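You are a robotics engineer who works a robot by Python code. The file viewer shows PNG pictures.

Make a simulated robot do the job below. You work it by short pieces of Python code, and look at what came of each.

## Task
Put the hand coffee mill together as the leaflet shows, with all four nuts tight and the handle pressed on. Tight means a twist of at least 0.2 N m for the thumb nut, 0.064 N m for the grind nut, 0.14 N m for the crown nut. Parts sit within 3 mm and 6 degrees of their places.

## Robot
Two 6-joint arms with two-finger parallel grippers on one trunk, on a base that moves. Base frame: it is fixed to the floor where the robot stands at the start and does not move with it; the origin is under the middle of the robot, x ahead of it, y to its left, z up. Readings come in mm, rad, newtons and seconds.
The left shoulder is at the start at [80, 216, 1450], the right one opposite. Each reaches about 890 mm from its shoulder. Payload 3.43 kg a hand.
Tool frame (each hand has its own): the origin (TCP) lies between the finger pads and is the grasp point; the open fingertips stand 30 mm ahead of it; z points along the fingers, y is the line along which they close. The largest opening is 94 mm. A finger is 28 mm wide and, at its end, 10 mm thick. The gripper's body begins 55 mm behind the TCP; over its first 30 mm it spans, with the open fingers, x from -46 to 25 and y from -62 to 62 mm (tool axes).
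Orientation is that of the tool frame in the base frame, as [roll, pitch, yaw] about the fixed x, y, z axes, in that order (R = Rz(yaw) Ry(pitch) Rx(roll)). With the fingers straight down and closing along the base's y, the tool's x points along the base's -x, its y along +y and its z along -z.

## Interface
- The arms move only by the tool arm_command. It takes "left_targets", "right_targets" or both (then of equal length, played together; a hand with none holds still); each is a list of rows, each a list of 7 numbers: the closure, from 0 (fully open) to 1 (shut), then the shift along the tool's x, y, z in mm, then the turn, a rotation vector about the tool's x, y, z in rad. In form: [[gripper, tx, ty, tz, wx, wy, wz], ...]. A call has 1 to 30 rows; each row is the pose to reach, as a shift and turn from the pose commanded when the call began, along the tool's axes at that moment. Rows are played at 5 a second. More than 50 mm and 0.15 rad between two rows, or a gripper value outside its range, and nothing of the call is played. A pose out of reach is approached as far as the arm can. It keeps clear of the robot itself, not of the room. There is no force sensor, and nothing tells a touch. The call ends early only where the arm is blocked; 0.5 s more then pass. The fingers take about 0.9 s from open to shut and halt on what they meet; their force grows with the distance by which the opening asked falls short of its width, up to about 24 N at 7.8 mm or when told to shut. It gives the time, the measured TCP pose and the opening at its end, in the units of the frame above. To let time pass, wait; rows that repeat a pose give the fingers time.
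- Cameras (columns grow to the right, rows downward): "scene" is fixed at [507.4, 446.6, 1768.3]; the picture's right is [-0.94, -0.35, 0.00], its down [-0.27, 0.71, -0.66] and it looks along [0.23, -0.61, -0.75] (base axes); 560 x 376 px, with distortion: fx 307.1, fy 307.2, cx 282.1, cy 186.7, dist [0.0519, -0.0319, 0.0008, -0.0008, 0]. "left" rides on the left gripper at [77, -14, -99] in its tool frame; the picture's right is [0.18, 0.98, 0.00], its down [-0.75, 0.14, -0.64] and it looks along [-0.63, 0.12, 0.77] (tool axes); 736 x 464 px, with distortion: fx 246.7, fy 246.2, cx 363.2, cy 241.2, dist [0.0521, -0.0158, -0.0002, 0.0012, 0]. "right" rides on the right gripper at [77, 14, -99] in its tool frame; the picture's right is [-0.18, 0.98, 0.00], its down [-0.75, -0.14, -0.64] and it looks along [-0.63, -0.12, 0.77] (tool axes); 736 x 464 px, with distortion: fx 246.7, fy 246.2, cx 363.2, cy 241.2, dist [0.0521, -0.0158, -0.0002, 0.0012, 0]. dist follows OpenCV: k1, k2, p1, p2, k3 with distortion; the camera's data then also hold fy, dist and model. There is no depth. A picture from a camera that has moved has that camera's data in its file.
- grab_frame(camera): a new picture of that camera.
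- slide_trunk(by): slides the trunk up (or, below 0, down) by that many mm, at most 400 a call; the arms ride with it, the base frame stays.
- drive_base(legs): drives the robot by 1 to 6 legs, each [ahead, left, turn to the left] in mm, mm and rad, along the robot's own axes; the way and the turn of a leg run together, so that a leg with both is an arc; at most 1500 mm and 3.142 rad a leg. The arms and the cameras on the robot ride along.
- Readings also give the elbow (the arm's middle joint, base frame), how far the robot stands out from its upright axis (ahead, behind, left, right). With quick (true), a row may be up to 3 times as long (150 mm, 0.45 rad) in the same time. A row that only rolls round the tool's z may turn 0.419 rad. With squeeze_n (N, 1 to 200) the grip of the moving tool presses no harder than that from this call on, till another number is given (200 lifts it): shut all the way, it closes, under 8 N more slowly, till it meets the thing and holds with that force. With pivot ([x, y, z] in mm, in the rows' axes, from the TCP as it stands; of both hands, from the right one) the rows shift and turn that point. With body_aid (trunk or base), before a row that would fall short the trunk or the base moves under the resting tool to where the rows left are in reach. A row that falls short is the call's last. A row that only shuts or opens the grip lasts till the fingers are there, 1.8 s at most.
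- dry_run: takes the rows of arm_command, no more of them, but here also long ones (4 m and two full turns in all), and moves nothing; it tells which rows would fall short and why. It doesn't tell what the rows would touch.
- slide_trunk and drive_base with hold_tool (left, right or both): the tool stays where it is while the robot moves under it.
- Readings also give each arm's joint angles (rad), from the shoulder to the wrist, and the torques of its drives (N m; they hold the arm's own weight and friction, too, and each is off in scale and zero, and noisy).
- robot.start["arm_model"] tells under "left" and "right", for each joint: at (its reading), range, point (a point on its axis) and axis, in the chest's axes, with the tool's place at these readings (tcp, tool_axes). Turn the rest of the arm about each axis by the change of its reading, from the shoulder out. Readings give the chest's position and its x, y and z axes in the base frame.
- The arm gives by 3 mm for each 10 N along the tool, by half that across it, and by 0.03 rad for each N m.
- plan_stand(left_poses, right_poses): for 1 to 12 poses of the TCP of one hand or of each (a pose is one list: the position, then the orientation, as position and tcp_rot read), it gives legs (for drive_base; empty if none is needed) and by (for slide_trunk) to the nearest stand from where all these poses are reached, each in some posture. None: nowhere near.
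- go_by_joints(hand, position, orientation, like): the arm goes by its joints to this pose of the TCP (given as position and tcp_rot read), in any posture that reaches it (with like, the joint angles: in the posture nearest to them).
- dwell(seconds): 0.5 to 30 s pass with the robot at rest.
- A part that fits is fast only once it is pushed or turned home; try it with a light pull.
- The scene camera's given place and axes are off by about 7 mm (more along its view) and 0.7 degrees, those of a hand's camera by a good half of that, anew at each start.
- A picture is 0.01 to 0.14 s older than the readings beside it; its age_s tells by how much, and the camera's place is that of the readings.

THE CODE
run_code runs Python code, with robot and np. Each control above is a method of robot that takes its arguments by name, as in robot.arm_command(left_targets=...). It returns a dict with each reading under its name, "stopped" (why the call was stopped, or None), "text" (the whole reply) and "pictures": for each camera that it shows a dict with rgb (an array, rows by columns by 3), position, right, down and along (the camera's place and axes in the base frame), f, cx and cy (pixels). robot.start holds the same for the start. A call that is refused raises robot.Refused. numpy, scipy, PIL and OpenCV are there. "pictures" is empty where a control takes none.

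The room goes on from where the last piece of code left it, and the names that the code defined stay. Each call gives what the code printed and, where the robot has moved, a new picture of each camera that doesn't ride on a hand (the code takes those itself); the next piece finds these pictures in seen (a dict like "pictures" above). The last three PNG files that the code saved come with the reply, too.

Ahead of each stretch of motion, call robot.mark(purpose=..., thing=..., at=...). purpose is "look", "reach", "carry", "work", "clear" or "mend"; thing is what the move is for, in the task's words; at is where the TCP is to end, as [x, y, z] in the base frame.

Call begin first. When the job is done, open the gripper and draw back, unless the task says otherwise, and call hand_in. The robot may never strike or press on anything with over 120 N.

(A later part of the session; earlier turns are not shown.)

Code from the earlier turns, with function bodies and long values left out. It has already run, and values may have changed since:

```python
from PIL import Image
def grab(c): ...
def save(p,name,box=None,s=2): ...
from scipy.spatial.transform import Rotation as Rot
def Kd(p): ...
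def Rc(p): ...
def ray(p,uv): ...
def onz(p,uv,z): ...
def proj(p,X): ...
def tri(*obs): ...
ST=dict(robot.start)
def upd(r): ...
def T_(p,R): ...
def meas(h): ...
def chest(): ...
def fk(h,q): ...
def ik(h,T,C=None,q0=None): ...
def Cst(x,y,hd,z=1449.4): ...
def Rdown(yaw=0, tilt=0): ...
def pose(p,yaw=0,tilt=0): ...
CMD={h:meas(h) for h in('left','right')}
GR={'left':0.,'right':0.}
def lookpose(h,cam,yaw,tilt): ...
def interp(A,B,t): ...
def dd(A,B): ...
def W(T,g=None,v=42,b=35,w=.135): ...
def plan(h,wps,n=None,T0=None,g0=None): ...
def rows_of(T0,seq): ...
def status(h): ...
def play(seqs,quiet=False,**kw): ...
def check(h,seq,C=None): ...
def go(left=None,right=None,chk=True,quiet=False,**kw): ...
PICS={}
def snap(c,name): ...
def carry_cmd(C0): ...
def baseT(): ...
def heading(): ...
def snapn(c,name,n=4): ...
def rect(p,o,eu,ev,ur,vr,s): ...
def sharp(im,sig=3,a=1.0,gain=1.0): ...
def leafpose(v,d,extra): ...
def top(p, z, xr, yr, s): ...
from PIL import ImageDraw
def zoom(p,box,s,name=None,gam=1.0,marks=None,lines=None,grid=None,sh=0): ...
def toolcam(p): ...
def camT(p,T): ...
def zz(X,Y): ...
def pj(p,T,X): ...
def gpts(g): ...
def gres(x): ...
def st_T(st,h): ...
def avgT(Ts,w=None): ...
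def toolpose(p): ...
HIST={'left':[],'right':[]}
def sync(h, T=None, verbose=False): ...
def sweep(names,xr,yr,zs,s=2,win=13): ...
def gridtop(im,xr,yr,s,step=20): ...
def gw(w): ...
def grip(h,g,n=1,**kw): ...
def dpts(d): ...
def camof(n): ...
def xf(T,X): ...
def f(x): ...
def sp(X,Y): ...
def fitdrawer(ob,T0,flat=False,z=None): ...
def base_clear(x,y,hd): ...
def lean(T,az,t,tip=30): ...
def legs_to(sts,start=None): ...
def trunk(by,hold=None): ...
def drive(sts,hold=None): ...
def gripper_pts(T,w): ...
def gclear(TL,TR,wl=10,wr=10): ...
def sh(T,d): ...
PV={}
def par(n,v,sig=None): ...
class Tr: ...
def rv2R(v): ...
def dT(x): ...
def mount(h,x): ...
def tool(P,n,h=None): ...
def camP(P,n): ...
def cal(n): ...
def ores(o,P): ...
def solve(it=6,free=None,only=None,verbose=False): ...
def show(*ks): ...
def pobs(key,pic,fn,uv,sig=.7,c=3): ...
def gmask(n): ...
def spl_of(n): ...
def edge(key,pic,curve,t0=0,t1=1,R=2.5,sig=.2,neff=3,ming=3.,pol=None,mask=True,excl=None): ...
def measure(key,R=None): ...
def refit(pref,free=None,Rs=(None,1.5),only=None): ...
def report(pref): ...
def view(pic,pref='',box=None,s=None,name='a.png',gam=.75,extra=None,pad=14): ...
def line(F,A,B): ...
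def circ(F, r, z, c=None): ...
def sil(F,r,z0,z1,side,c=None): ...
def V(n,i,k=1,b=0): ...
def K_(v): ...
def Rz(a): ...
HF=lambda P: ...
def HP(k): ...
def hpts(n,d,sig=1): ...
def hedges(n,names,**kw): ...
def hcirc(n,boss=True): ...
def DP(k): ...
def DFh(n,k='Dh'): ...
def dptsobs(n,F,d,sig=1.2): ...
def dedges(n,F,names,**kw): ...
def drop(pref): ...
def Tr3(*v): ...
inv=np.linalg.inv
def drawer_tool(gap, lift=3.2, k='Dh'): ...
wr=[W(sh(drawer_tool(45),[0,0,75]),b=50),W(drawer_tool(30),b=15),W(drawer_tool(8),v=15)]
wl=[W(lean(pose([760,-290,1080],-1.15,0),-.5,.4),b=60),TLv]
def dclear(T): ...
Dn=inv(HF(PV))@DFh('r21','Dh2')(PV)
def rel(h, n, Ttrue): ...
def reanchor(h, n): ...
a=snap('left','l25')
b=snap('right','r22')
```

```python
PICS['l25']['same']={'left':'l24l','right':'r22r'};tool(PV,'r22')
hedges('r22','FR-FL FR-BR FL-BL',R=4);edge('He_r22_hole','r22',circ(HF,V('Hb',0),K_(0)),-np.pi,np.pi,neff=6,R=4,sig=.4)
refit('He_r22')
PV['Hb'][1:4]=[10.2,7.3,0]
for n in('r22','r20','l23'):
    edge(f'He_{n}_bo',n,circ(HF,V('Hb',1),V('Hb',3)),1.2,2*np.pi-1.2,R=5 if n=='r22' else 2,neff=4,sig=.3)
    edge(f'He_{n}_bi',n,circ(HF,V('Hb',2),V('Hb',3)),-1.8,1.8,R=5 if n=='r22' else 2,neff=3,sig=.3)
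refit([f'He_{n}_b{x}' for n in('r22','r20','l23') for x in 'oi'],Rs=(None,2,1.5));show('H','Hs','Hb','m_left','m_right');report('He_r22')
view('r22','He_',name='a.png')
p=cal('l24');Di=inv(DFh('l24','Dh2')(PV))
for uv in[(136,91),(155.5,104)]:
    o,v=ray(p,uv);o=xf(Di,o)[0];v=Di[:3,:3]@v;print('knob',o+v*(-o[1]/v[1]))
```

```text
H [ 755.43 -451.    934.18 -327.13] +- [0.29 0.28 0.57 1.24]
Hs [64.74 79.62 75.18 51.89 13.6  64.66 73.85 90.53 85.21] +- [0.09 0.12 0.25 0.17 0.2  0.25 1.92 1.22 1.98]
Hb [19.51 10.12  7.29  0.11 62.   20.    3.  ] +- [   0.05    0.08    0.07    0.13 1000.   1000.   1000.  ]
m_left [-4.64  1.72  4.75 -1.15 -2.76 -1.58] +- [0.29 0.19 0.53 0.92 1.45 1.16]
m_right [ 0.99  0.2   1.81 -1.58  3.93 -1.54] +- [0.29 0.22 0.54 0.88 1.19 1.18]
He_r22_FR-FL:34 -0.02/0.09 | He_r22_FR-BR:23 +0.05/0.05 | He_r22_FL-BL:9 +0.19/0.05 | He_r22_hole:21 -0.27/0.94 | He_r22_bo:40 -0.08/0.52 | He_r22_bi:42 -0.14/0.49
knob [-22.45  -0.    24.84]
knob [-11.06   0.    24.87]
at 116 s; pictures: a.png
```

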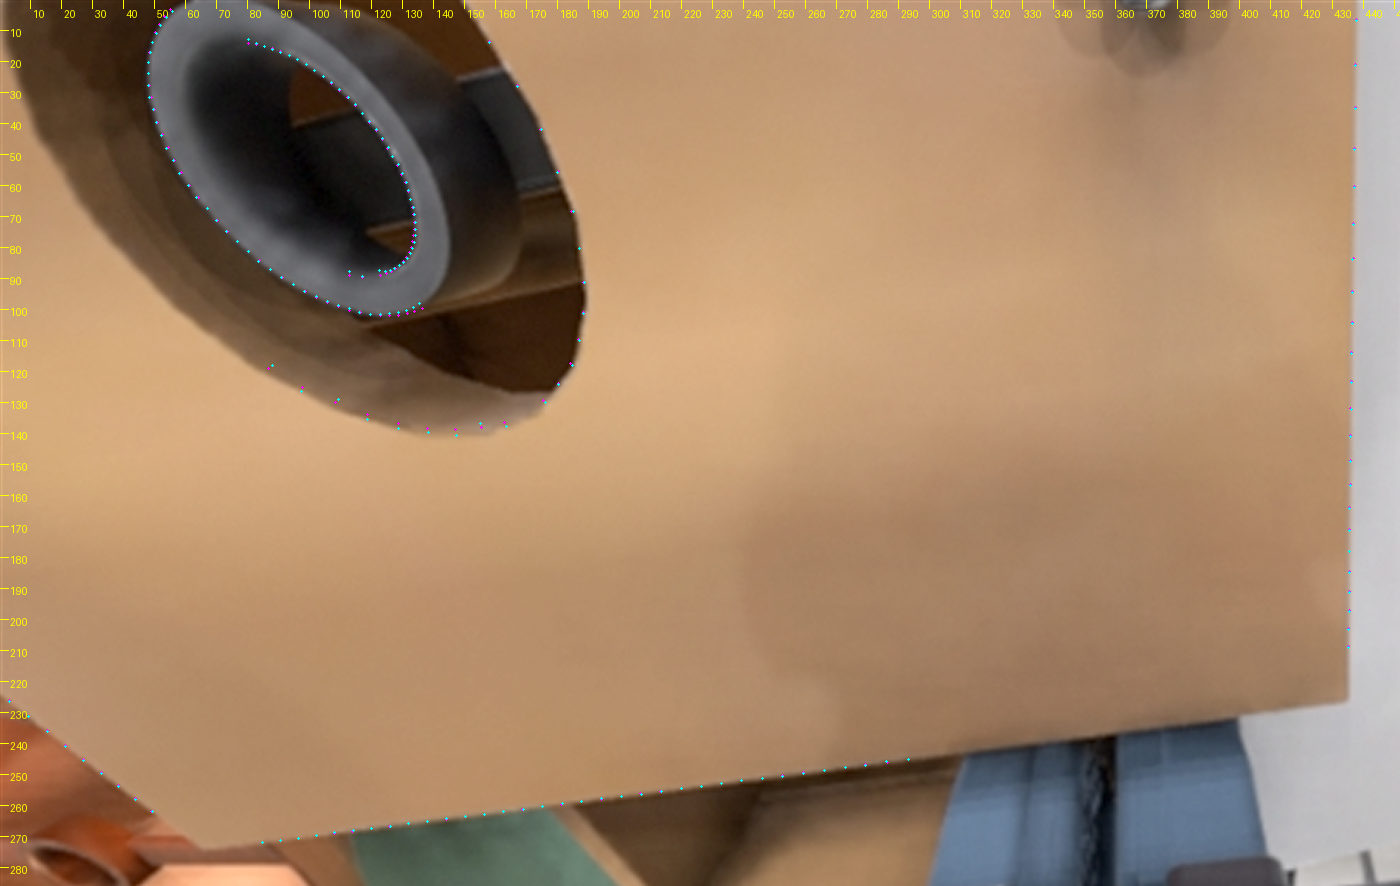

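```python
for n in('l1','l4','l10','l11','l12','l22','r12','r13','r15','r17','r0','l0'): tool(PV,n)
def AX(n): return lambda P:T_(P[n][:3],np.eye(3))
def part(n,clicks,rs):
    X,e=tri(*[(cal(k),(u/2,v/2)) for k,(u,v) in clicks.items()]);par('P'+n,X);par('R'+n,rs);print(n,X,e)
    for k,(u,v) in clicks.items(): pobs(f'Pp_{n}_{k}',k,lambda P,C:P['P'+n][None,:3],[u/2,v/2],1.5)
part('bush',dict(l22=(361,245),l1=(1047,95),l0=(799,538)),[10,4.3])
part('brass',dict(l22=(386,332),r12=(1156,89),r13=(711,581)),[11,5])
part('blue',dict(l22=(184,319),l11=(467,128),l12=(495,33),r17=(822,517),l1=(823,155)),[12,4])
part('white',dict(l22=(167,378),l11=(403,246),l10=(426,169),r12=(970,76),r15=(855,536),r17=(838,476)),[10,4.3])
part('nutA',dict(l10=(290,235),l11=(248,315),l4=(391,39),r12=(812,85),r15=(979,419),l22=(72,415)),[12,3])
part('nutB',dict(l0=(236,414),r0=(1179,483),r15=(1355,527),r17=(1272,467),r21=(89,597)),[12,3])
part('grind',dict(r6=(1334,128),r21=(273,527),r20=(340,582)),[15,3])
part('cone',dict(r0=(1293,482),r15=(1197,570),r17=(1135,507)),[7,4.3])
part('spring',dict(l1=(432,51),r13=(1430,351),r15=(1401,347),r17=(1294,302)),[8,5])
part('ring',dict(l1=(552,96),r0=(1227,577),r13=(1257,442),r15=(1214,456),r17=(1139,398)),[24,20])
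part('gasket',dict(l1=(694,144),l11=(214,137),r13=(1025,473),r15=(983,496),r0=(1334,559)),[29,24])
part('hopper',dict(l24=(946,103),l1=(205,28),r6=(1168,357)),[11,8])
part('lid',dict(l24=(1128,298),l3=(1069,129),l2=(1132,165),r12=(185,75),l1=(344,272)),[15,10.5])
part('carrier',dict(l4=(344,319),l10=(305,498),l12=(317,469),r12=(630,288),l1=(597,389),l7=(318,329)),[28,23])
part('handle',dict(r13=(1090,316),r15=(1000,353),l11=(250,415),l4=(368,140),r12=(760,172)),[9,14])
part('crown',dict(l11=(534,290),l13=(188,138),l14=(206,103)),[5,11])
```

```text
bush [676.76 179.36 867.54] [0.11 0.2  0.23]
brass [738.99 165.06 859.37] [0.6  0.81 0.85]
blue [727.09  74.96 861.69] [1.08 0.41 0.77 1.43 1.15]
white [759.56  50.36 872.77] [1.01 0.15 0.57 1.08 0.55 0.79]
nutA [789.86 -15.81 869.54] [0.92 0.53 1.09 0.45 0.57 0.43]
nutB [ 638.7  -135.54  870.34] [0.92 0.98 0.96 0.95 0.89]
grind [ 624.91 -243.83  860.96] [0.11 1.75 1.81]
cone [647.3  -75.2  872.21] [0.11 0.24 0.24]
spring [ 725.35 -151.01  857.24] [1.02 1.1  0.8  1.11]
ring [726.53 -82.69 875.51] [1.17 2.63 0.65 1.3  1.55]
gasket [737.53  -4.28 860.8 ] [0.54 1.82 1.45 2.11 2.79]
hopper [ 725.28 -239.5   896.2 ] [1.1  1.18 0.42]
lid [ 877.76 -253.65  863.55] [0.99 1.17 0.8  1.61 1.41]
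carrier [929.73 -64.02 886.65] [1.48 1.47 1.21 1.26 1.24 0.18]
handle [825.   -25.31 884.89] [0.85 0.33 2.77 2.02 0.51]
crown [769.58  91.8  876.4 ] [0.27 0.54 0.52]
at 116 s; pictures: none, as the robot has not moved
```

```python
def HT(u,v,z,yaw=0,tilt=0):
    F=HF(PV);return pose(xf(F,[u,v,0])[0]*[1,1,0]+[0,0,z],PV['H'][3]/1000+yaw,tilt)
def chain(h,*parts):
    seq=[];T=CMD[h];g=GR[h]
    for p in parts:
        if isinstance(p,tuple): seq+=[(T,p[0])]*p[1]
        else: seq+=plan(h,p,T0=T,g0=g)
        T,g=seq[-1]
    return seq
robot.mark(purpose='work',thing='drawer, pushed home',at=list(map(float,HT(-111,0,914)[:3,3])))
Tn=CMD['right']
sr=chain('right',(gw(24),3),[W(sh(Tn,[0,0,46]),v=22,b=10),W(HT(-172,0,958,np.pi),1.0,v=35,b=22),W(HT(-172,0,914,np.pi),v=25,b=10),W(HT(-150,0,914,np.pi),v=14,b=5),W(HT(-122,0,914,np.pi),v=12,b=3),W(HT(-111.3,0,914,np.pi),v=5)])
pb=PV['Pbush']
sl=plan('left',[W(lean(pose([775,-120,1000],-.7,0),-.1,.15),b=80),W(lean(pose([765,140,985],-.2,0),.4,.05),b=60),W(pose([pb[0],pb[1],960],-.12,0),gw(36),b=25),W(pose([pb[0],pb[1],926],-.12,0),v=25)],len(sr))
print(len(sr),len(sl),check('right',sr),check('left',sl))
SHAFT=np.array([653,28.])
def shaftclear(seq,w=50):
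    out=[]
    for T,g in seq:
        X=gripper_pts(T,w);out.append(np.min(np.hypot(np.linalg.norm(X[:,:2]-SHAFT,axis=1),np.maximum(X[:,2]-995,0))))
    return round(min(out))
print(shaftclear(sl))
play({'left':sl,'right':sr})
a=snapn('left','l26');b=snapn('right','r23');s=snapn('scene','s12')
zoom(a,(180,40,560,280),4,'a.png',.7,grid=20);zoom(b,(0,0,736,464),2,'b.png',.8);print(ST['right_joint torques'])
```

```text
17 17 (np.float64(9.695157267553731e-12), 16, array([-0.51,  0.39,  0.  ,  1.15,  0.  , -1.55, -2.64])) (np.float64(6.770166244382911e-13), 12, array([ 0.97,  0.28,  0.  ,  1.36, -0.  , -1.64, -0.76]))
88
t 120.0 left p=[676.2 179.8 924.5] dp=[-0.56  0.44 -1.5 ] dr=[ 0.11 -4.04 -1.59] w=36.6 q=[ 0.97  0.27  0.    1.36  0.   -1.63 -0.76] chest z 1485.4
t 120.0 right p=[ 648.4 -413.9  913.7] dp=[-1.64  1.34 -0.3 ] dr=[-0.88 -0.76  2.13] w=0.1 q=[-0.51  0.38  0.    1.16  0.   -1.54 -2.64] chest z 1485.4
[-0.39, 17.03, -0.32, 7.31, 0.08, 0.04, -0.03]
at 120 s; pictures: scene, a.png, b.png
```

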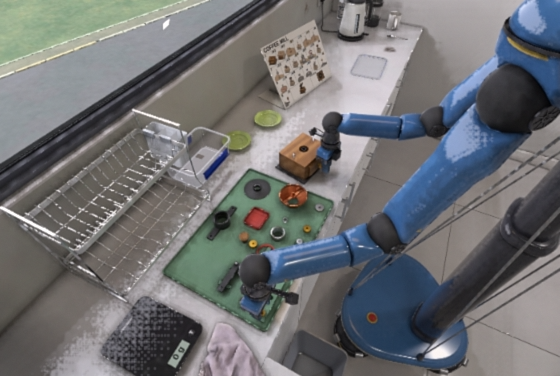

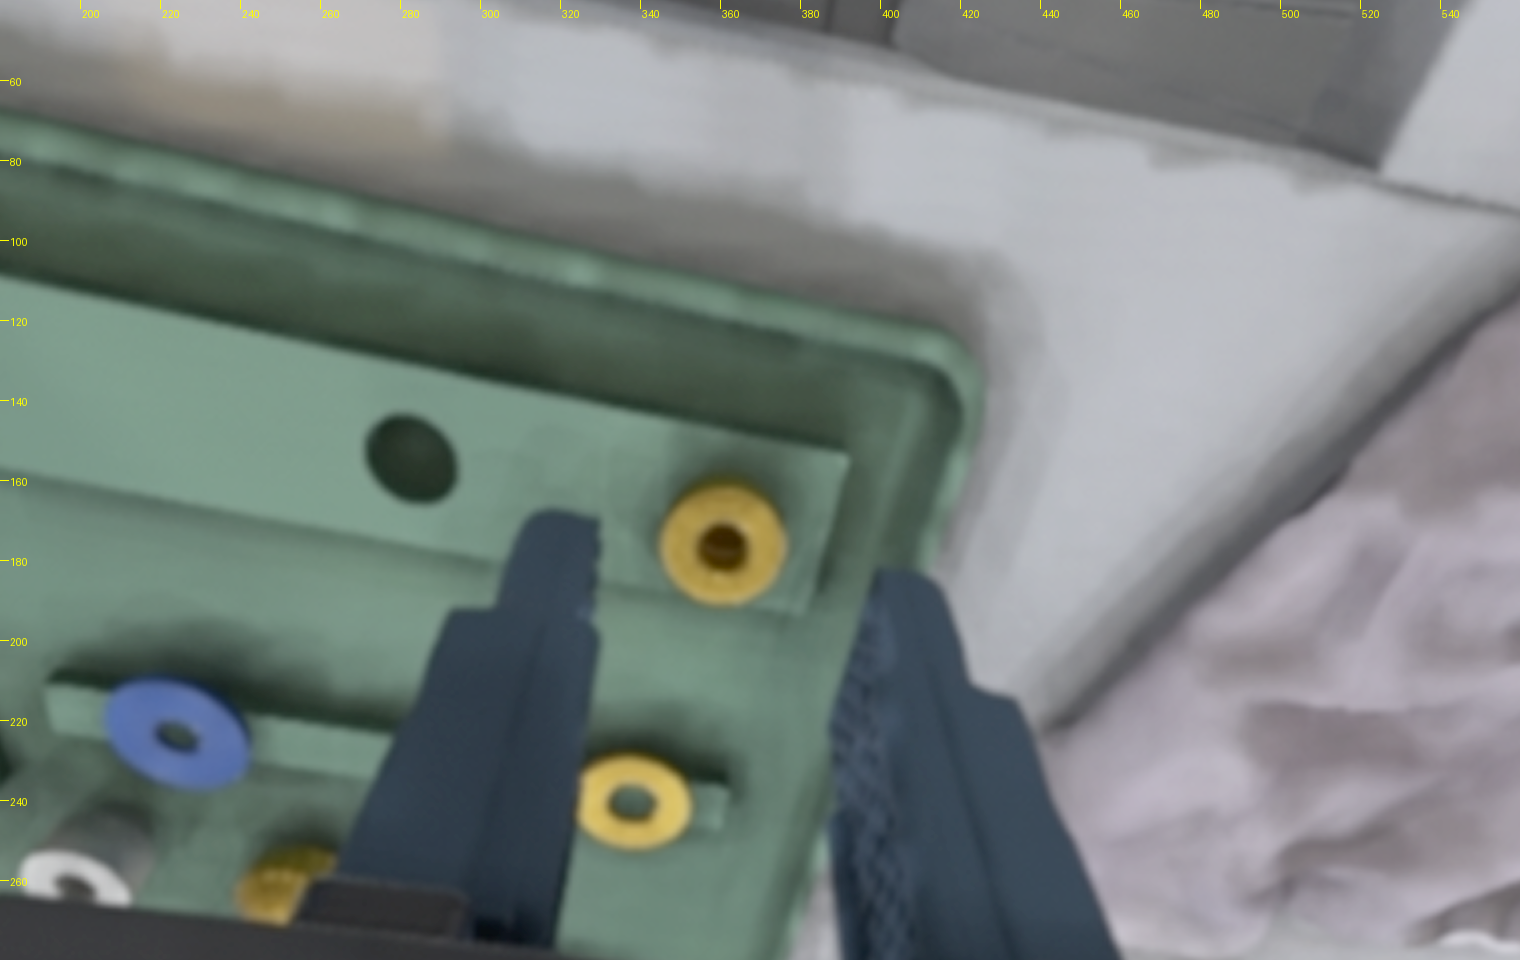

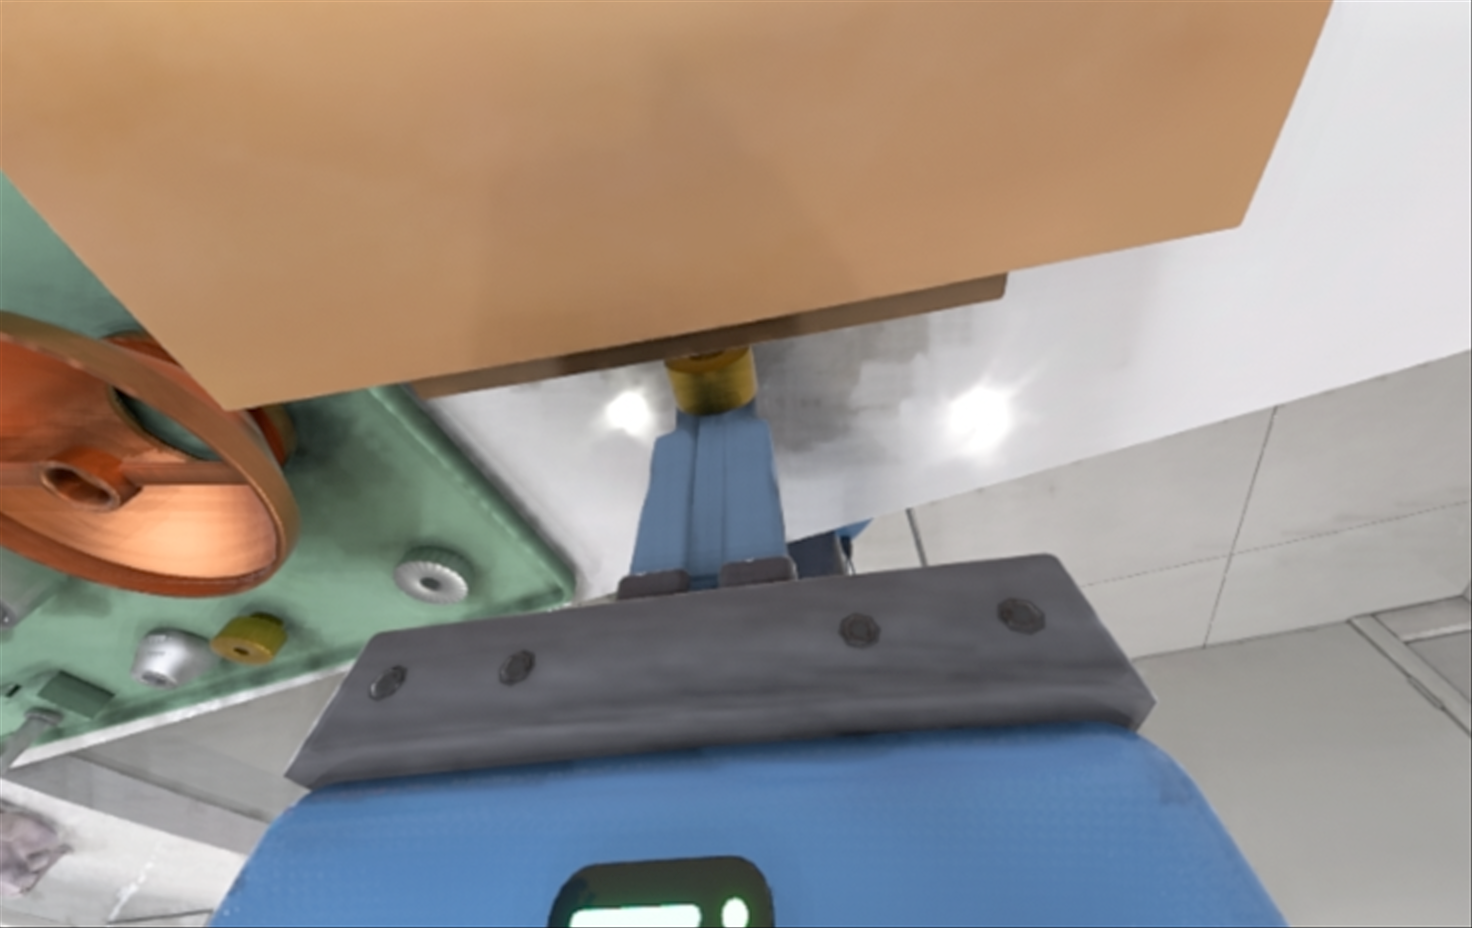

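```python
tool(PV,'r23');tool(PV,'l26')
hedges('r23','FR-FL FR-BR FL-BL',R=4);refit('He_r23');report('He_r23');show('d_r23r','H')
p=cal('r23');Hi=inv(HF(PV));zt=PV['H'][2]-PV['Hs'][5]+PV['Ds'][1]
print([xf(Hi,onz(p,(u/2,v/2),zt))[0] for u,v in[(421,399),(1003,298)]], xf(Hi,tool(PV,'r23')[:3,3]))
def pc(n,pic,ri,z=None,t0=-np.pi,t1=np.pi,tag='',F=None,**kw):
    kw.setdefault('neff',5)
    edge(f'C_{n}_{pic}_{ri}{tag}',pic,circ(F or AX('P'+n),V('R'+n,ri),z or K_(0)),t0,t1,**kw)
for pic in('l26','l22','l1'): pc('bush',pic,0,R=2,t0=.9,t1=2*np.pi-.9);pc('bush',pic,1,R=1.5,neff=3)
for pic in('l26','l22','r12'): pc('brass',pic,0,R=2,t0=.7,t1=2*np.pi-.7);pc('brass',pic,1,R=1.5,neff=3,t0=-1.5,t1=1.5)
refit(('C_bush','C_brass'),Rs=(None,None,1.2));show('Pbush','Rbush','Pbrass','Rbrass','d_l26l','m_left');report('C_b')
view('l26','C_',box=(260,130,420,260),name='a.png')
p=cal('l26');print('holder',tri((p,(392,153.5)),(cal('l22'),(400/2,208/2)),(cal('l1'),(1093/2,67/2))))
```

```text
He_r23_FR-FL:50 +0.01/0.13 | He_r23_FR-BR:7 +0.04/0.07 | He_r23_FL-BL:13 +0.04/0.11
d_r23r [ 0.24  0.05  0.21 -0.21 -0.06  0.43] +- [0.29 0.26 0.31 1.43 1.46 1.05]
H [ 755.39 -451.01  934.41 -327.37] +- [0.26 0.26 0.52 1.01]
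[array([-75.87,  58.96, -16.92]), array([-76.1 , -58.32, -16.92])] [[-111.26    1.1   -20.91]]
Pbush [676.6  179.49 868.6 ] +- [0.44 0.38 0.78]
Rbush [10.06  4.12] +- [0.06 0.06]
Pbrass [739.62 164.07 860.87] +- [0.5  0.39 0.75]
Rbrass [12.17  5.29] +- [0.07 0.09]
d_l26l [-0.61  0.08 -0.03 -0.05 -0.3  -0.67] +- [0.39 0.35 0.47 1.48 1.45 1.44]
m_left [-4.69  1.69  4.49 -1.3  -3.13 -1.9 ] +- [0.26 0.17 0.47 0.8  1.27 0.92]
C_bush_l26_0:43 -0.03/0.18 | C_bush_l26_1:25 -0.11/0.16 | C_bush_l22_0:31 -0.10/0.19 | C_bush_l22_1:19 +0.11/0.17 | C_bush_l1_0:31 +0.26/0.23 | C_bush_l1_1:19 +0.09/0.09 | C_brass_l26_0:31 -0.09/0.11 | C_brass_l26_1:11 -0.02/0.15 | C_brass_l22_0:31 +0.08/0.27 | C_brass_l22_1:9 +0.22/0.16 | C_brass_r12_0:34 -0.02/0.56 | C_brass_r12_1:11 -0.09/0.37
holder (array([663.71, 199.64, 858.18]), array([0.38, 0.21, 0.27]))
at 120 s; pictures: a.png
```

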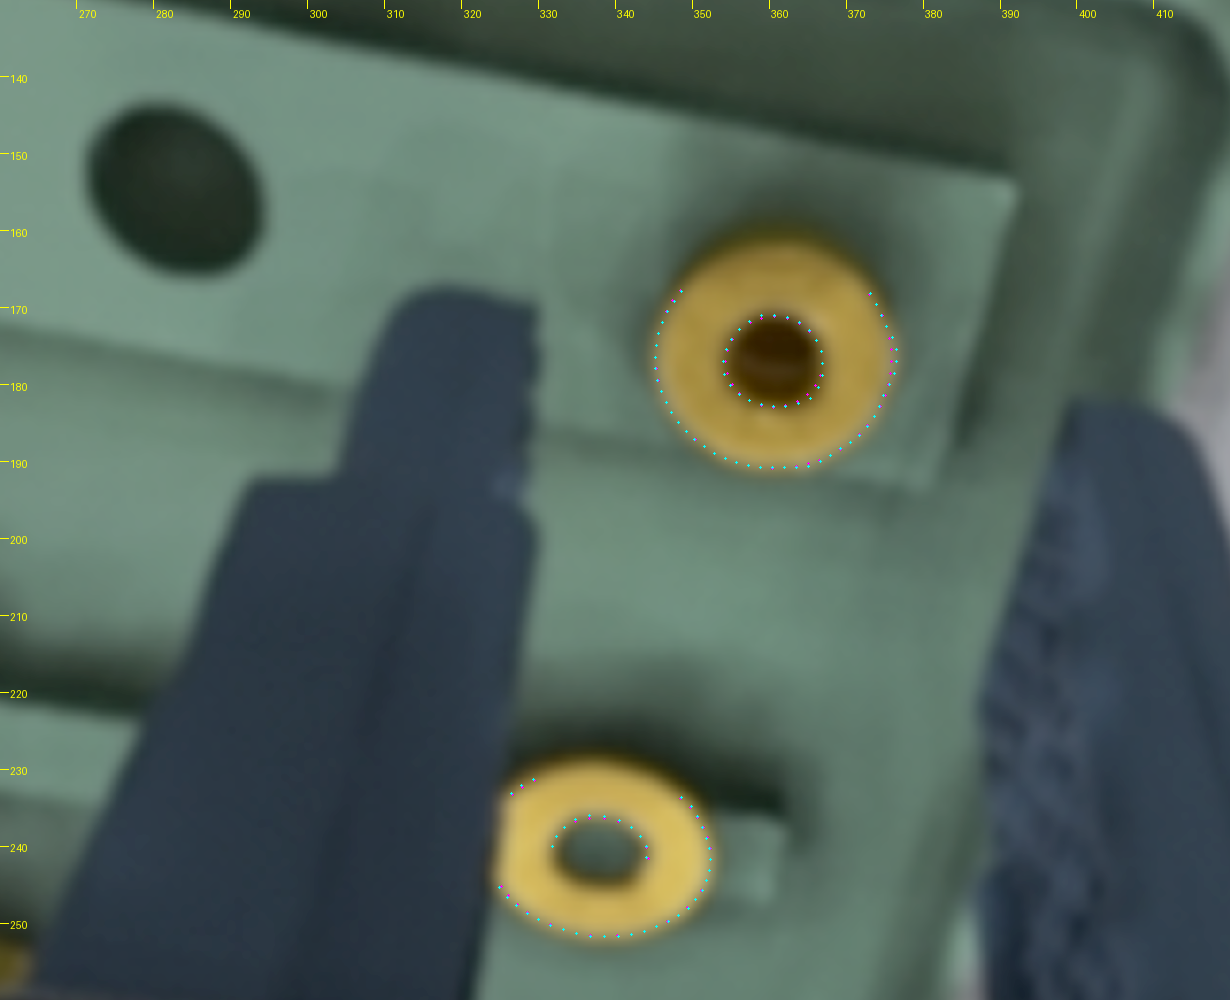

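```python
reanchor('left','l26');reanchor('right','r23')
cu=xf(inv(HF(PV)),CMD['right'][:3,3])[0]
go(right=[W(HT(cu[0]+2.0,cu[1],CMD['right'][2,3],np.pi),v=5)])
b=snap('right','r24');tool(PV,'r24');hedges('r24','FR-FL FR-BR FL-BL',R=4);refit('He_r24',free=['d_r24r']);show('d_r24r')
p=cal('r24');zoom(p,(180,110,540,230),4,'b.png',.8,grid=10,lines=[proj(p,xf(HF(PV),[[-74.7,v,-16.9] for v in range(-58,59,4)]))])
camR=xf(HF(PV),[-130,-260,0])[0];camR[2]=1040
TRpark=lookpose('right',camR,PV['H'][3]/1000+.28,.72)
wr=[W(HT(-135,0,920,np.pi),v=20,b=15),W(HT(-150,-60,990,2.3),b=50),W(HT(-120,-190,1025,1.1,.3),b=60),W(TRpark,0.)]
print(check('right',plan('right',wr)),TRpark[:3,3])
pb=PV['Pbush'];TG=pose([pb[0],pb[1],pb[2]-7+30],-.12,0)
robot.mark(purpose='reach',thing='brass bush',at=list(map(float,TG[:3,3])))
sr=plan('right',wr);sl=chain('left',[W(TG,gw(30),v=12)])
sl=[(CMD['left'],GR['left'])]*(len(sr)-len(sl))+sl
play({'left':sl,'right':sr})
a=snapn('left','l27',2);b=snapn('right','r25')
zoom(a,(280,130,450,260),7,'a.png',.7,grid=10);zoom(b,(0,0,736,464),2,'c.png',.8)
```

```text
t 120.5 right p=[ 648.6 -413.5  912.6] dp=[-3.67  1.34 -0.85] dr=[-0.24  1.14  2.01] w=0.1 q=[-0.51  0.39  0.    1.15  0.   -1.54 -2.65] chest z 1484.6
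d_r24r [ 0.88  0.78  0.13 -0.51 -0.11  0.87] +- [0.05 0.1  0.11 1.41 1.46 0.9 ]
(np.float64(3.578444550771257e-13), 15, array([ 0.1 ,  0.14,  0.  ,  1.67,  0.28, -1.14, -0.42])) [ 671.13 -675.21 1016.34]
t 127.2 left p=[676.4 178.7 892.1] dp=[-0.2  -0.79  0.5 ] dr=[-2.69 -0.68 -1.59] w=30.6 q=[ 0.97  0.29  0.    1.24  0.   -1.53 -0.76] chest z 1485.4
t 127.2 right p=[ 670.4 -676.3 1016.4] dp=[-0.73 -1.09  0.06] dr=[-1.02  4.05  2.37] w=93.8 q=[ 0.11  0.14  0.    1.67  0.28 -1.14 -0.43] chest z 1485.4
at 127 s; pictures: scene, b.png, a.png, c.png
```

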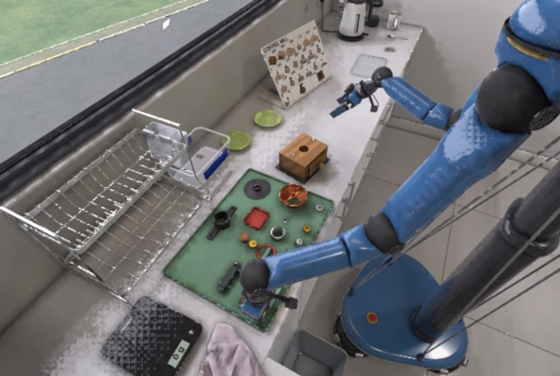

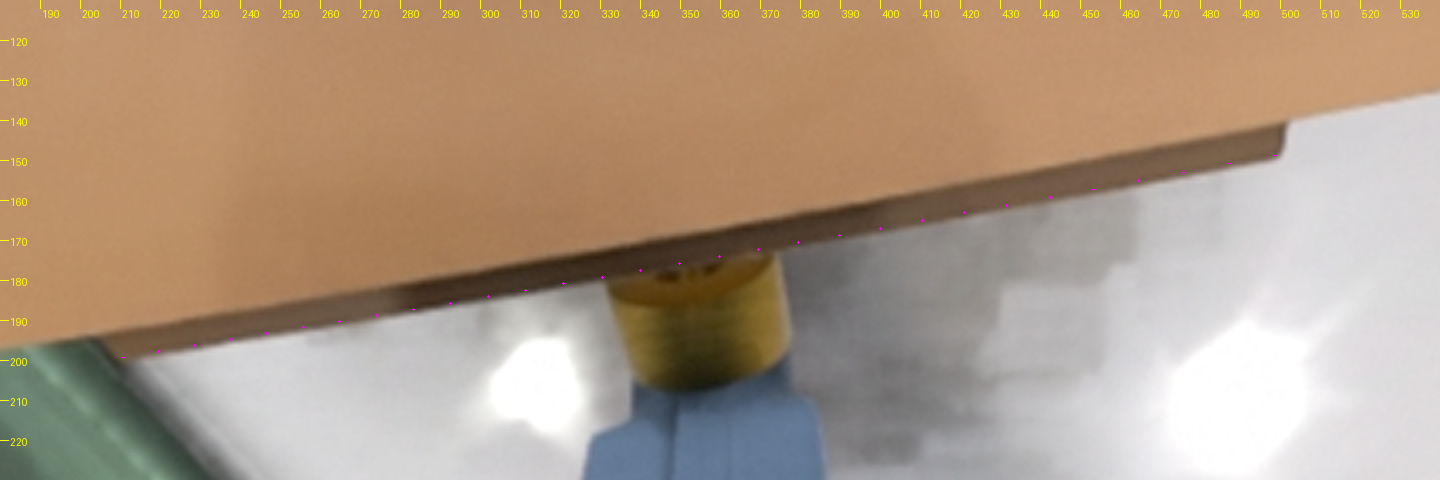

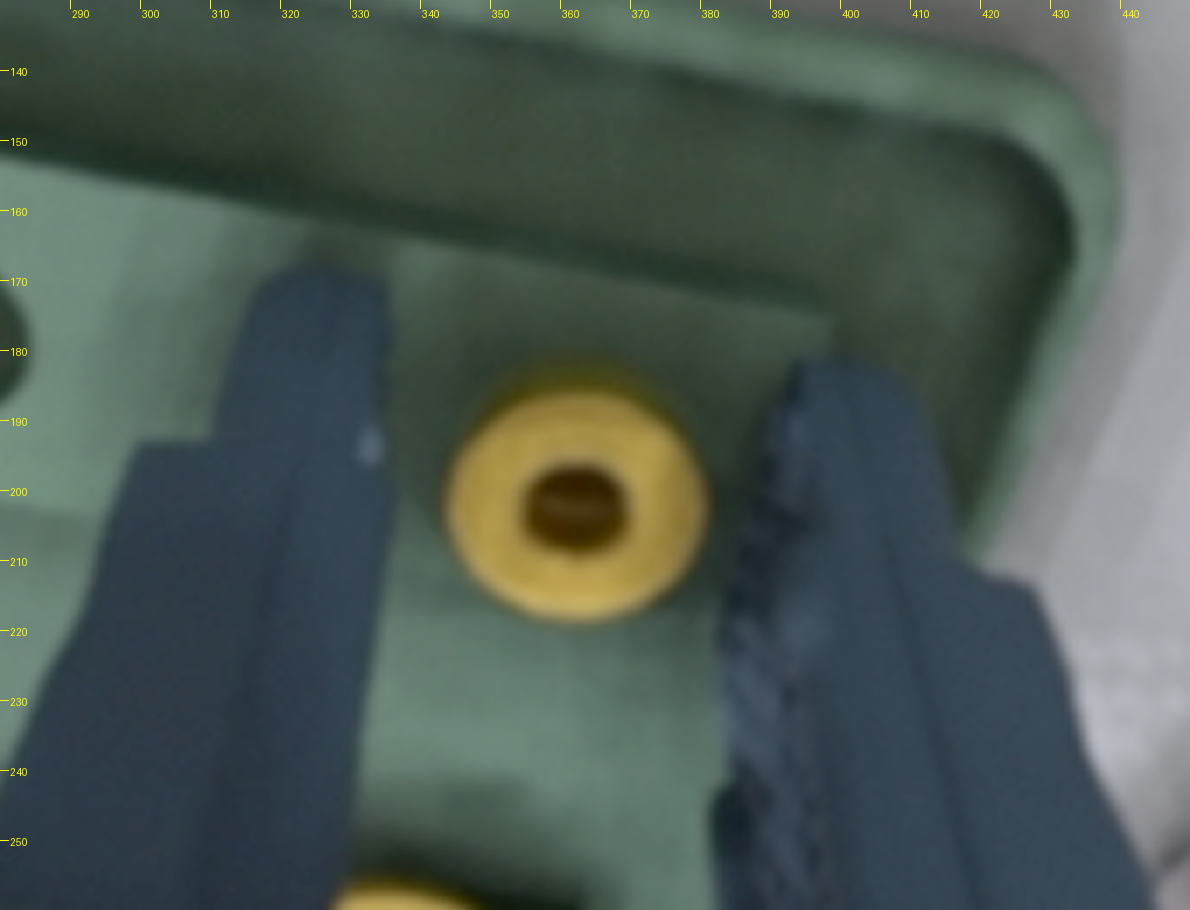

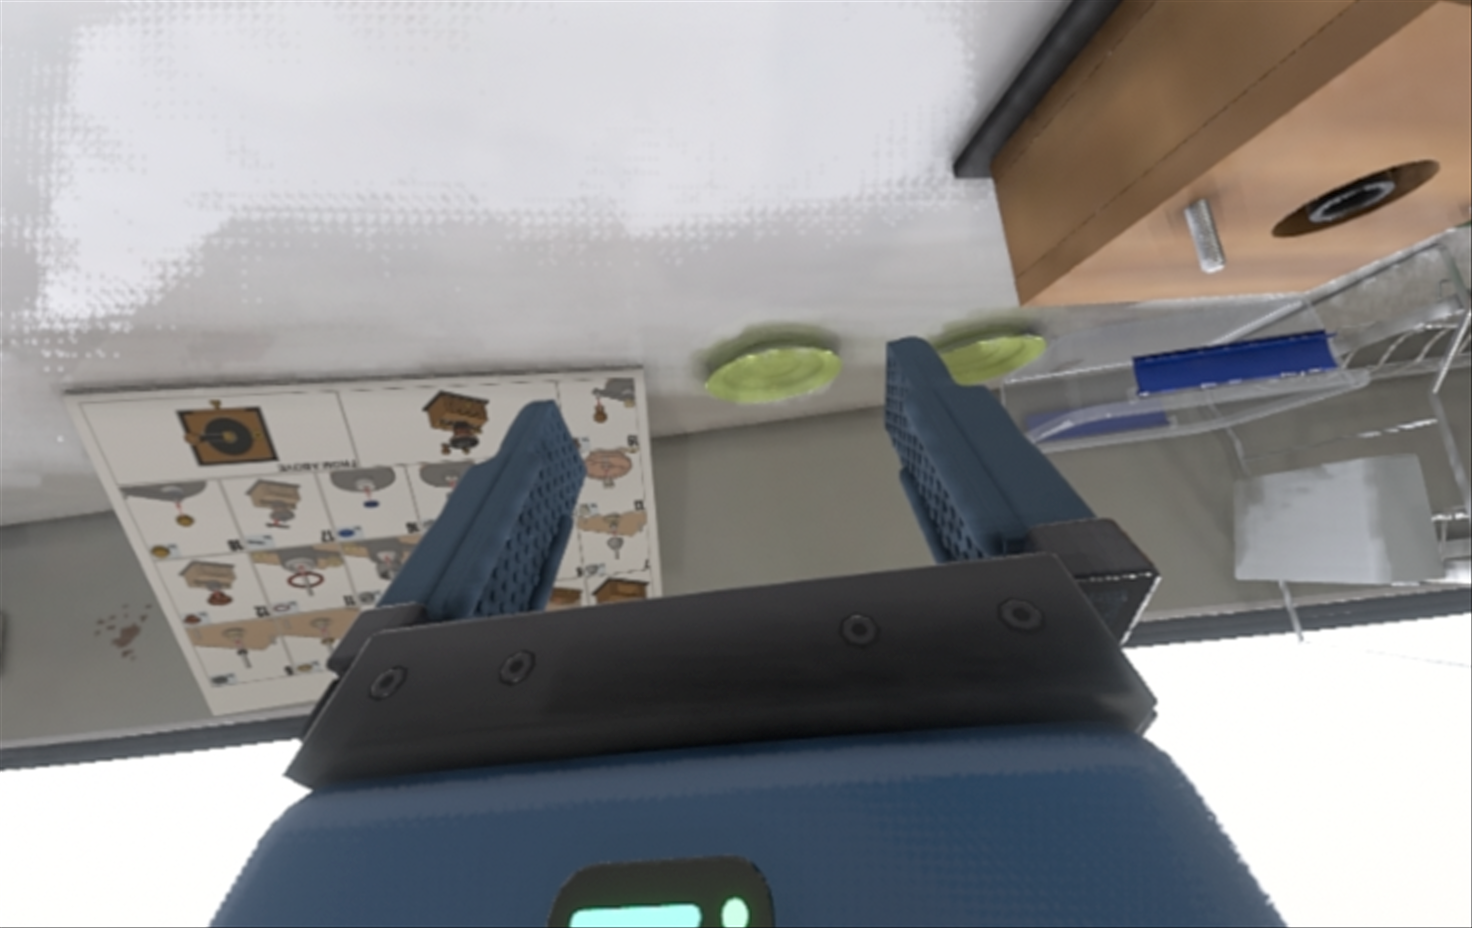

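```python
tool(PV,'l27');tool(PV,'r25')
pc('bush','l27',0,R=2,t0=.7,t1=2*np.pi-.7);pc('bush','l27',1,R=1.5,neff=3)
hedges('r25','BR-br BR-BL FR-BR br-fr FL-BL',R=3);hcirc('r25')
refit(('C_bush_l27','He_r25'));show('Pbush','H','Hs');report(('C_bush_l27','He_r25'))
print('bush in tool',xf(inv(tool(PV,'l27')),PV['Pbush']))
grip('left',1.0)
YM=PV['H'][3]/1000
Tn=CMD['left']
wl=[W(sh(Tn,[0,0,30]),v=15,b=10),W(pose([770,120,1000],-.15,0),b=70),W(pose([790,-200,1030],-.25,0),b=90),W(HT(0,0,1015),b=20),W(HT(0,0,934.4+18.6+12+23),v=20)]
sq=plan('left',wl);print(len(sq),check('left',sq),shaftclear(sq,20))
robot.mark(purpose='carry',thing='brass bush',at=list(map(float,HT(0,0,966)[:3,3])))
go(left=wl)
a=snapn('left','l28');b=snapn('right','r26');b['same']={'right':'r25r','left':'l28l'};tool(PV,'l28')
zoom(a,(0,0,736,464),2,'a.png',.8);zoom(b,(560,20,736,220),6,'b.png',.8,grid=10)
```

```text
Pbush [676.3  179.34 868.92] +- [0.41 0.33 0.75]
H [ 755.32 -450.93  934.88 -326.75] +- [0.24 0.23 0.48 0.93]
Hs [64.74 79.66 75.29 51.89 13.65 64.74 73.89 90.56 85.27] +- [0.08 0.1  0.18 0.16 0.19 0.22 1.91 1.22 1.98]
C_bush_l27_0:50 -0.04/0.09 | C_bush_l27_1:29 -0.23/0.22 | He_r25_BR-br:42 -0.02/0.12 | He_r25_BR-BL:50 +0.08/0.23 | He_r25_FR-BR:50 -0.08/0.11 | He_r25_br-fr:27 +0.07/0.15 | He_r25_FL-BL:20 -0.29/0.15 | He_r25_hole:50 -0.04/0.32
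bush in tool [[ 0.59  0.62 22.69]]
t 128.0 left p=[676.6 178.8 891.8] dp=[-0.   -0.69  0.2 ] dr=[-2.69 -0.68 -1.59] w=19.0 q=[ 0.97  0.29  0.    1.24  0.   -1.53 -0.76] chest z 1485.4
21 (np.float64(5.131661436094993e-12), 17, array([-0.35,  0.67,  0.  ,  0.91, -0.  , -1.59,  0.35])) 76
t 132.8 left p=[ 754.3 -451.4  987.7] dp=[-1.02 -0.47 -0.3 ] dr=[3.11 4.23 3.15] w=19.0 q=[-0.35  0.67  0.    0.92  0.   -1.59  0.36] chest z 1485.4
at 133 s; pictures: scene, a.png, b.png
```

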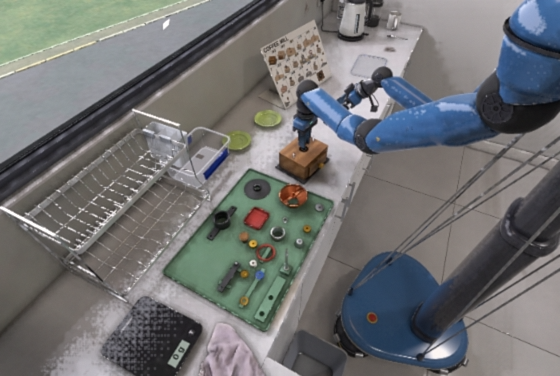

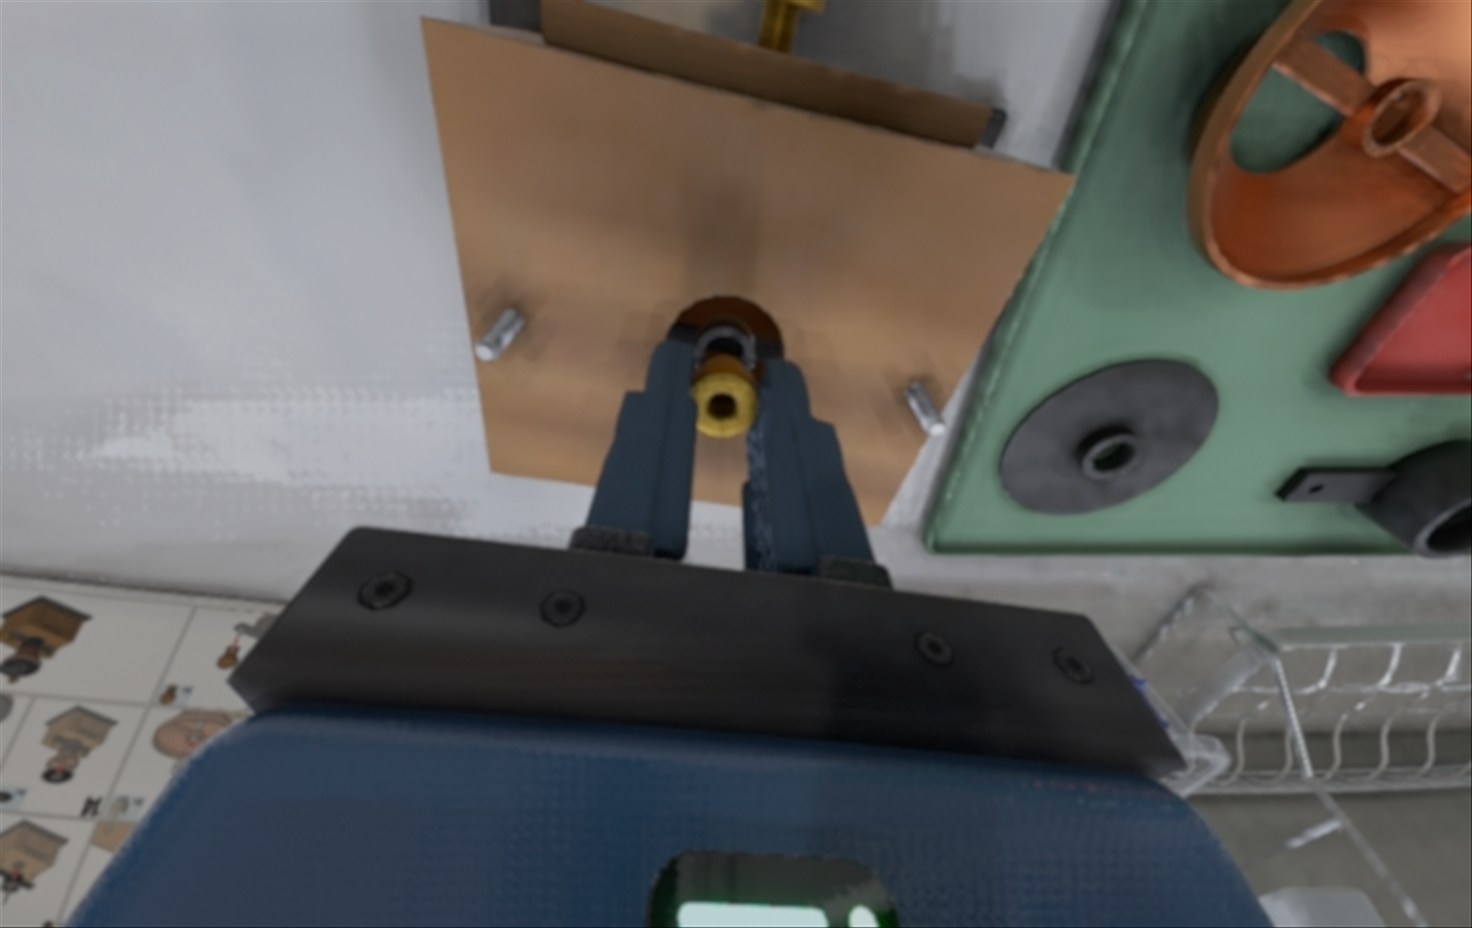

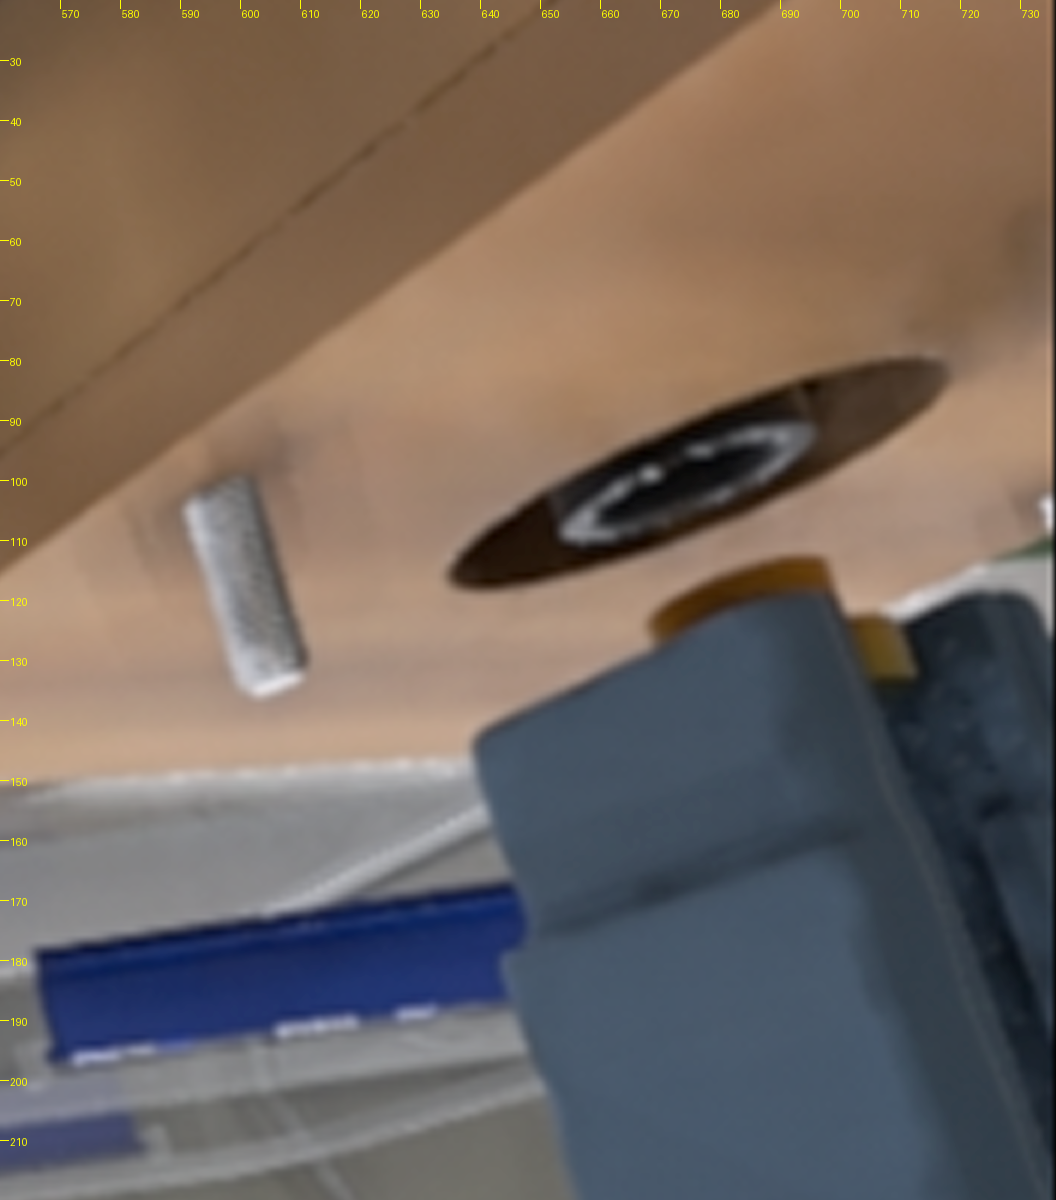

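```python
FLIP=T_([0,0,0],np.diag([-1.,1,-1]))
def IF(key,pic,h='left'): return lambda P:tool(P,pic,h)@dT(P[key])@FLIP
def inhand(key,xyz,sig=(1,.4,1,15,15,1)): par(key,list(xyz)+[0,0,0],list(sig))
def upright(p,X,half=(45,45),s=8,name=None,gam=.75,lines=None):
    # an upright, undistorted side view around X
    o=np.array(p['position']);d=np.array(X)-o;d[2]=0;d/=np.linalg.norm(d);r=np.cross(d,[0,0,1.])
    O=np.array(X,float);im=rect(p,O,r,np.array([0,0,-1.]),(-half[0],half[0]),(-half[1],half[1]),s)
    im=(255*(sharp(im,s*.8,.6)/255.)**gam).astype(np.uint8);I=Image.fromarray(im);dr=ImageDraw.Draw(I)
    for z in range(int(np.ceil((X[2]-half[1]-PV['H'][2])/5))*5,int(X[2]+half[1]-PV['H'][2]),5):
        y=(X[2]+half[1]-PV['H'][2]-z)*s;dr.line([(0,y),(10,y)],fill=(255,255,0));dr.text((12,y-5),str(z),fill=(255,255,0))
    dr.line([(half[0]*s,0),(half[0]*s,14)],fill=(255,0,255));dr.line([(half[0]*s,I.height-14),(half[0]*s,I.height)],fill=(255,0,255))
    if lines is not None:
        cols=[(255,0,255),(0,255,255),(255,255,0),(0,255,0)]
        for k,l in enumerate(lines):
            for Y in np.array(l).reshape(-1,3):
                Q=o+(Y-o)*((O-o)@d)/((Y-o)@d);x=((Q-O)@r+half[0])*s;y=(O[2]-Q[2]+half[1])*s;dr.ellipse([x-1,y-1,x+1,y+1],fill=cols[k%4])
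    if name: I.save(name)
    return I
def ringpts(T,r,z,n=40): a=np.linspace(0,2*np.pi,n,endpoint=False);return xf(T,np.c_[r*np.cos(a),r*np.sin(a),np.full(n,z)])
hedges('l28','FR-FL FR-BR FL-BL BR-BL',R=3);edge('He_l28_hole','l28',circ(HF,V('Hb',0),K_(0)),-1.2,1.2,neff=3)
edge('He_l28_bo','l28',circ(HF,V('Hb',1),V('Hb',3)),-1.5,1.5,R=1.5,neff=1,sig=.3,mask=False)
inhand('Ibush',[.6,0,22.7]);F=IF('Ibush','l28')
pc('bush','l28',0,F=F,R=2,t0=1.9,t1=2*np.pi-1.9,mask=False,neff=2);pc('bush','l28',1,F=F,R=1.5,neff=3,mask=False)
par('Zbush',[7,-18.6,-8.5],[2,3,3])
F2=IF('Ibush','r26')
edge('C_bush_r26_bot','r26',circ(F2,V('Zbush',0),V('Zbush',1)),-1.5,1.5,R=5)
refit(('He_l28','C_bush_l28'))
refit('C_bush_r26',Rs=(None,None,2))
show('Ibush','Zbush','H','d_l28l','m_left');report(('He_l28','C_bush_l28','C_bush_r26'))
Tb=inv(HF(PV))@F(PV);print('top',Tb[:3,3],'bottom',xf(Tb,[0,0,PV['Zbush'][1]]))
view('l28',('He_','C_'),box=(310,135,420,235),name='a.png')
upright(cal('r26'),xf(HF(PV),[0,0,20])[0],(40,35),12,'b.png',lines=[ringpts(F(PV),*PV['Zbush'][:2]),ringpts(F(PV),10,PV['Zbush'][2]),ringpts(HF(PV),PV['Hb'][2],0)])
```

```text
Ibush [ 0.29 -0.16 22.47  1.82 -0.7   0.  ] +- [ 0.46  0.17  0.7  13.92 13.13  1.  ]
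Zbush [ 11.26 -22.23  -8.5 ] +- [0.71 0.84 3.  ]
H [ 755.21 -450.89  934.82 -326.98] +- [0.23 0.21 0.44 0.89]
d_l28l [-1.08 -0.07 -1.72  0.02 -0.9  -0.87] +- [0.28 0.23 0.25 1.31 1.33 1.09]
m_left [-4.53  1.6   4.08 -1.52 -3.7  -2.34] +- [0.22 0.16 0.42 0.76 1.13 0.87]
He_l28_FR-FL:13 -0.35/0.42 | He_l28_FR-BR:50 +0.00/0.10 | He_l28_FL-BL:44 -0.12/0.46 | He_l28_BR-BL:12 +0.09/0.11 | He_l28_hole:47 -0.10/0.19 | He_l28_bo:28 -0.01/0.26 | C_bush_l28_0:23 +0.03/0.26 | C_bush_l28_1:29 -0.22/0.31 | C_bush_r26_bot:24 -0.16/0.84
top [-0.36 -0.66 31.73] bottom [[-0.42 -0.67  9.5 ]]
at 133 s; pictures: a.png, b.png
```

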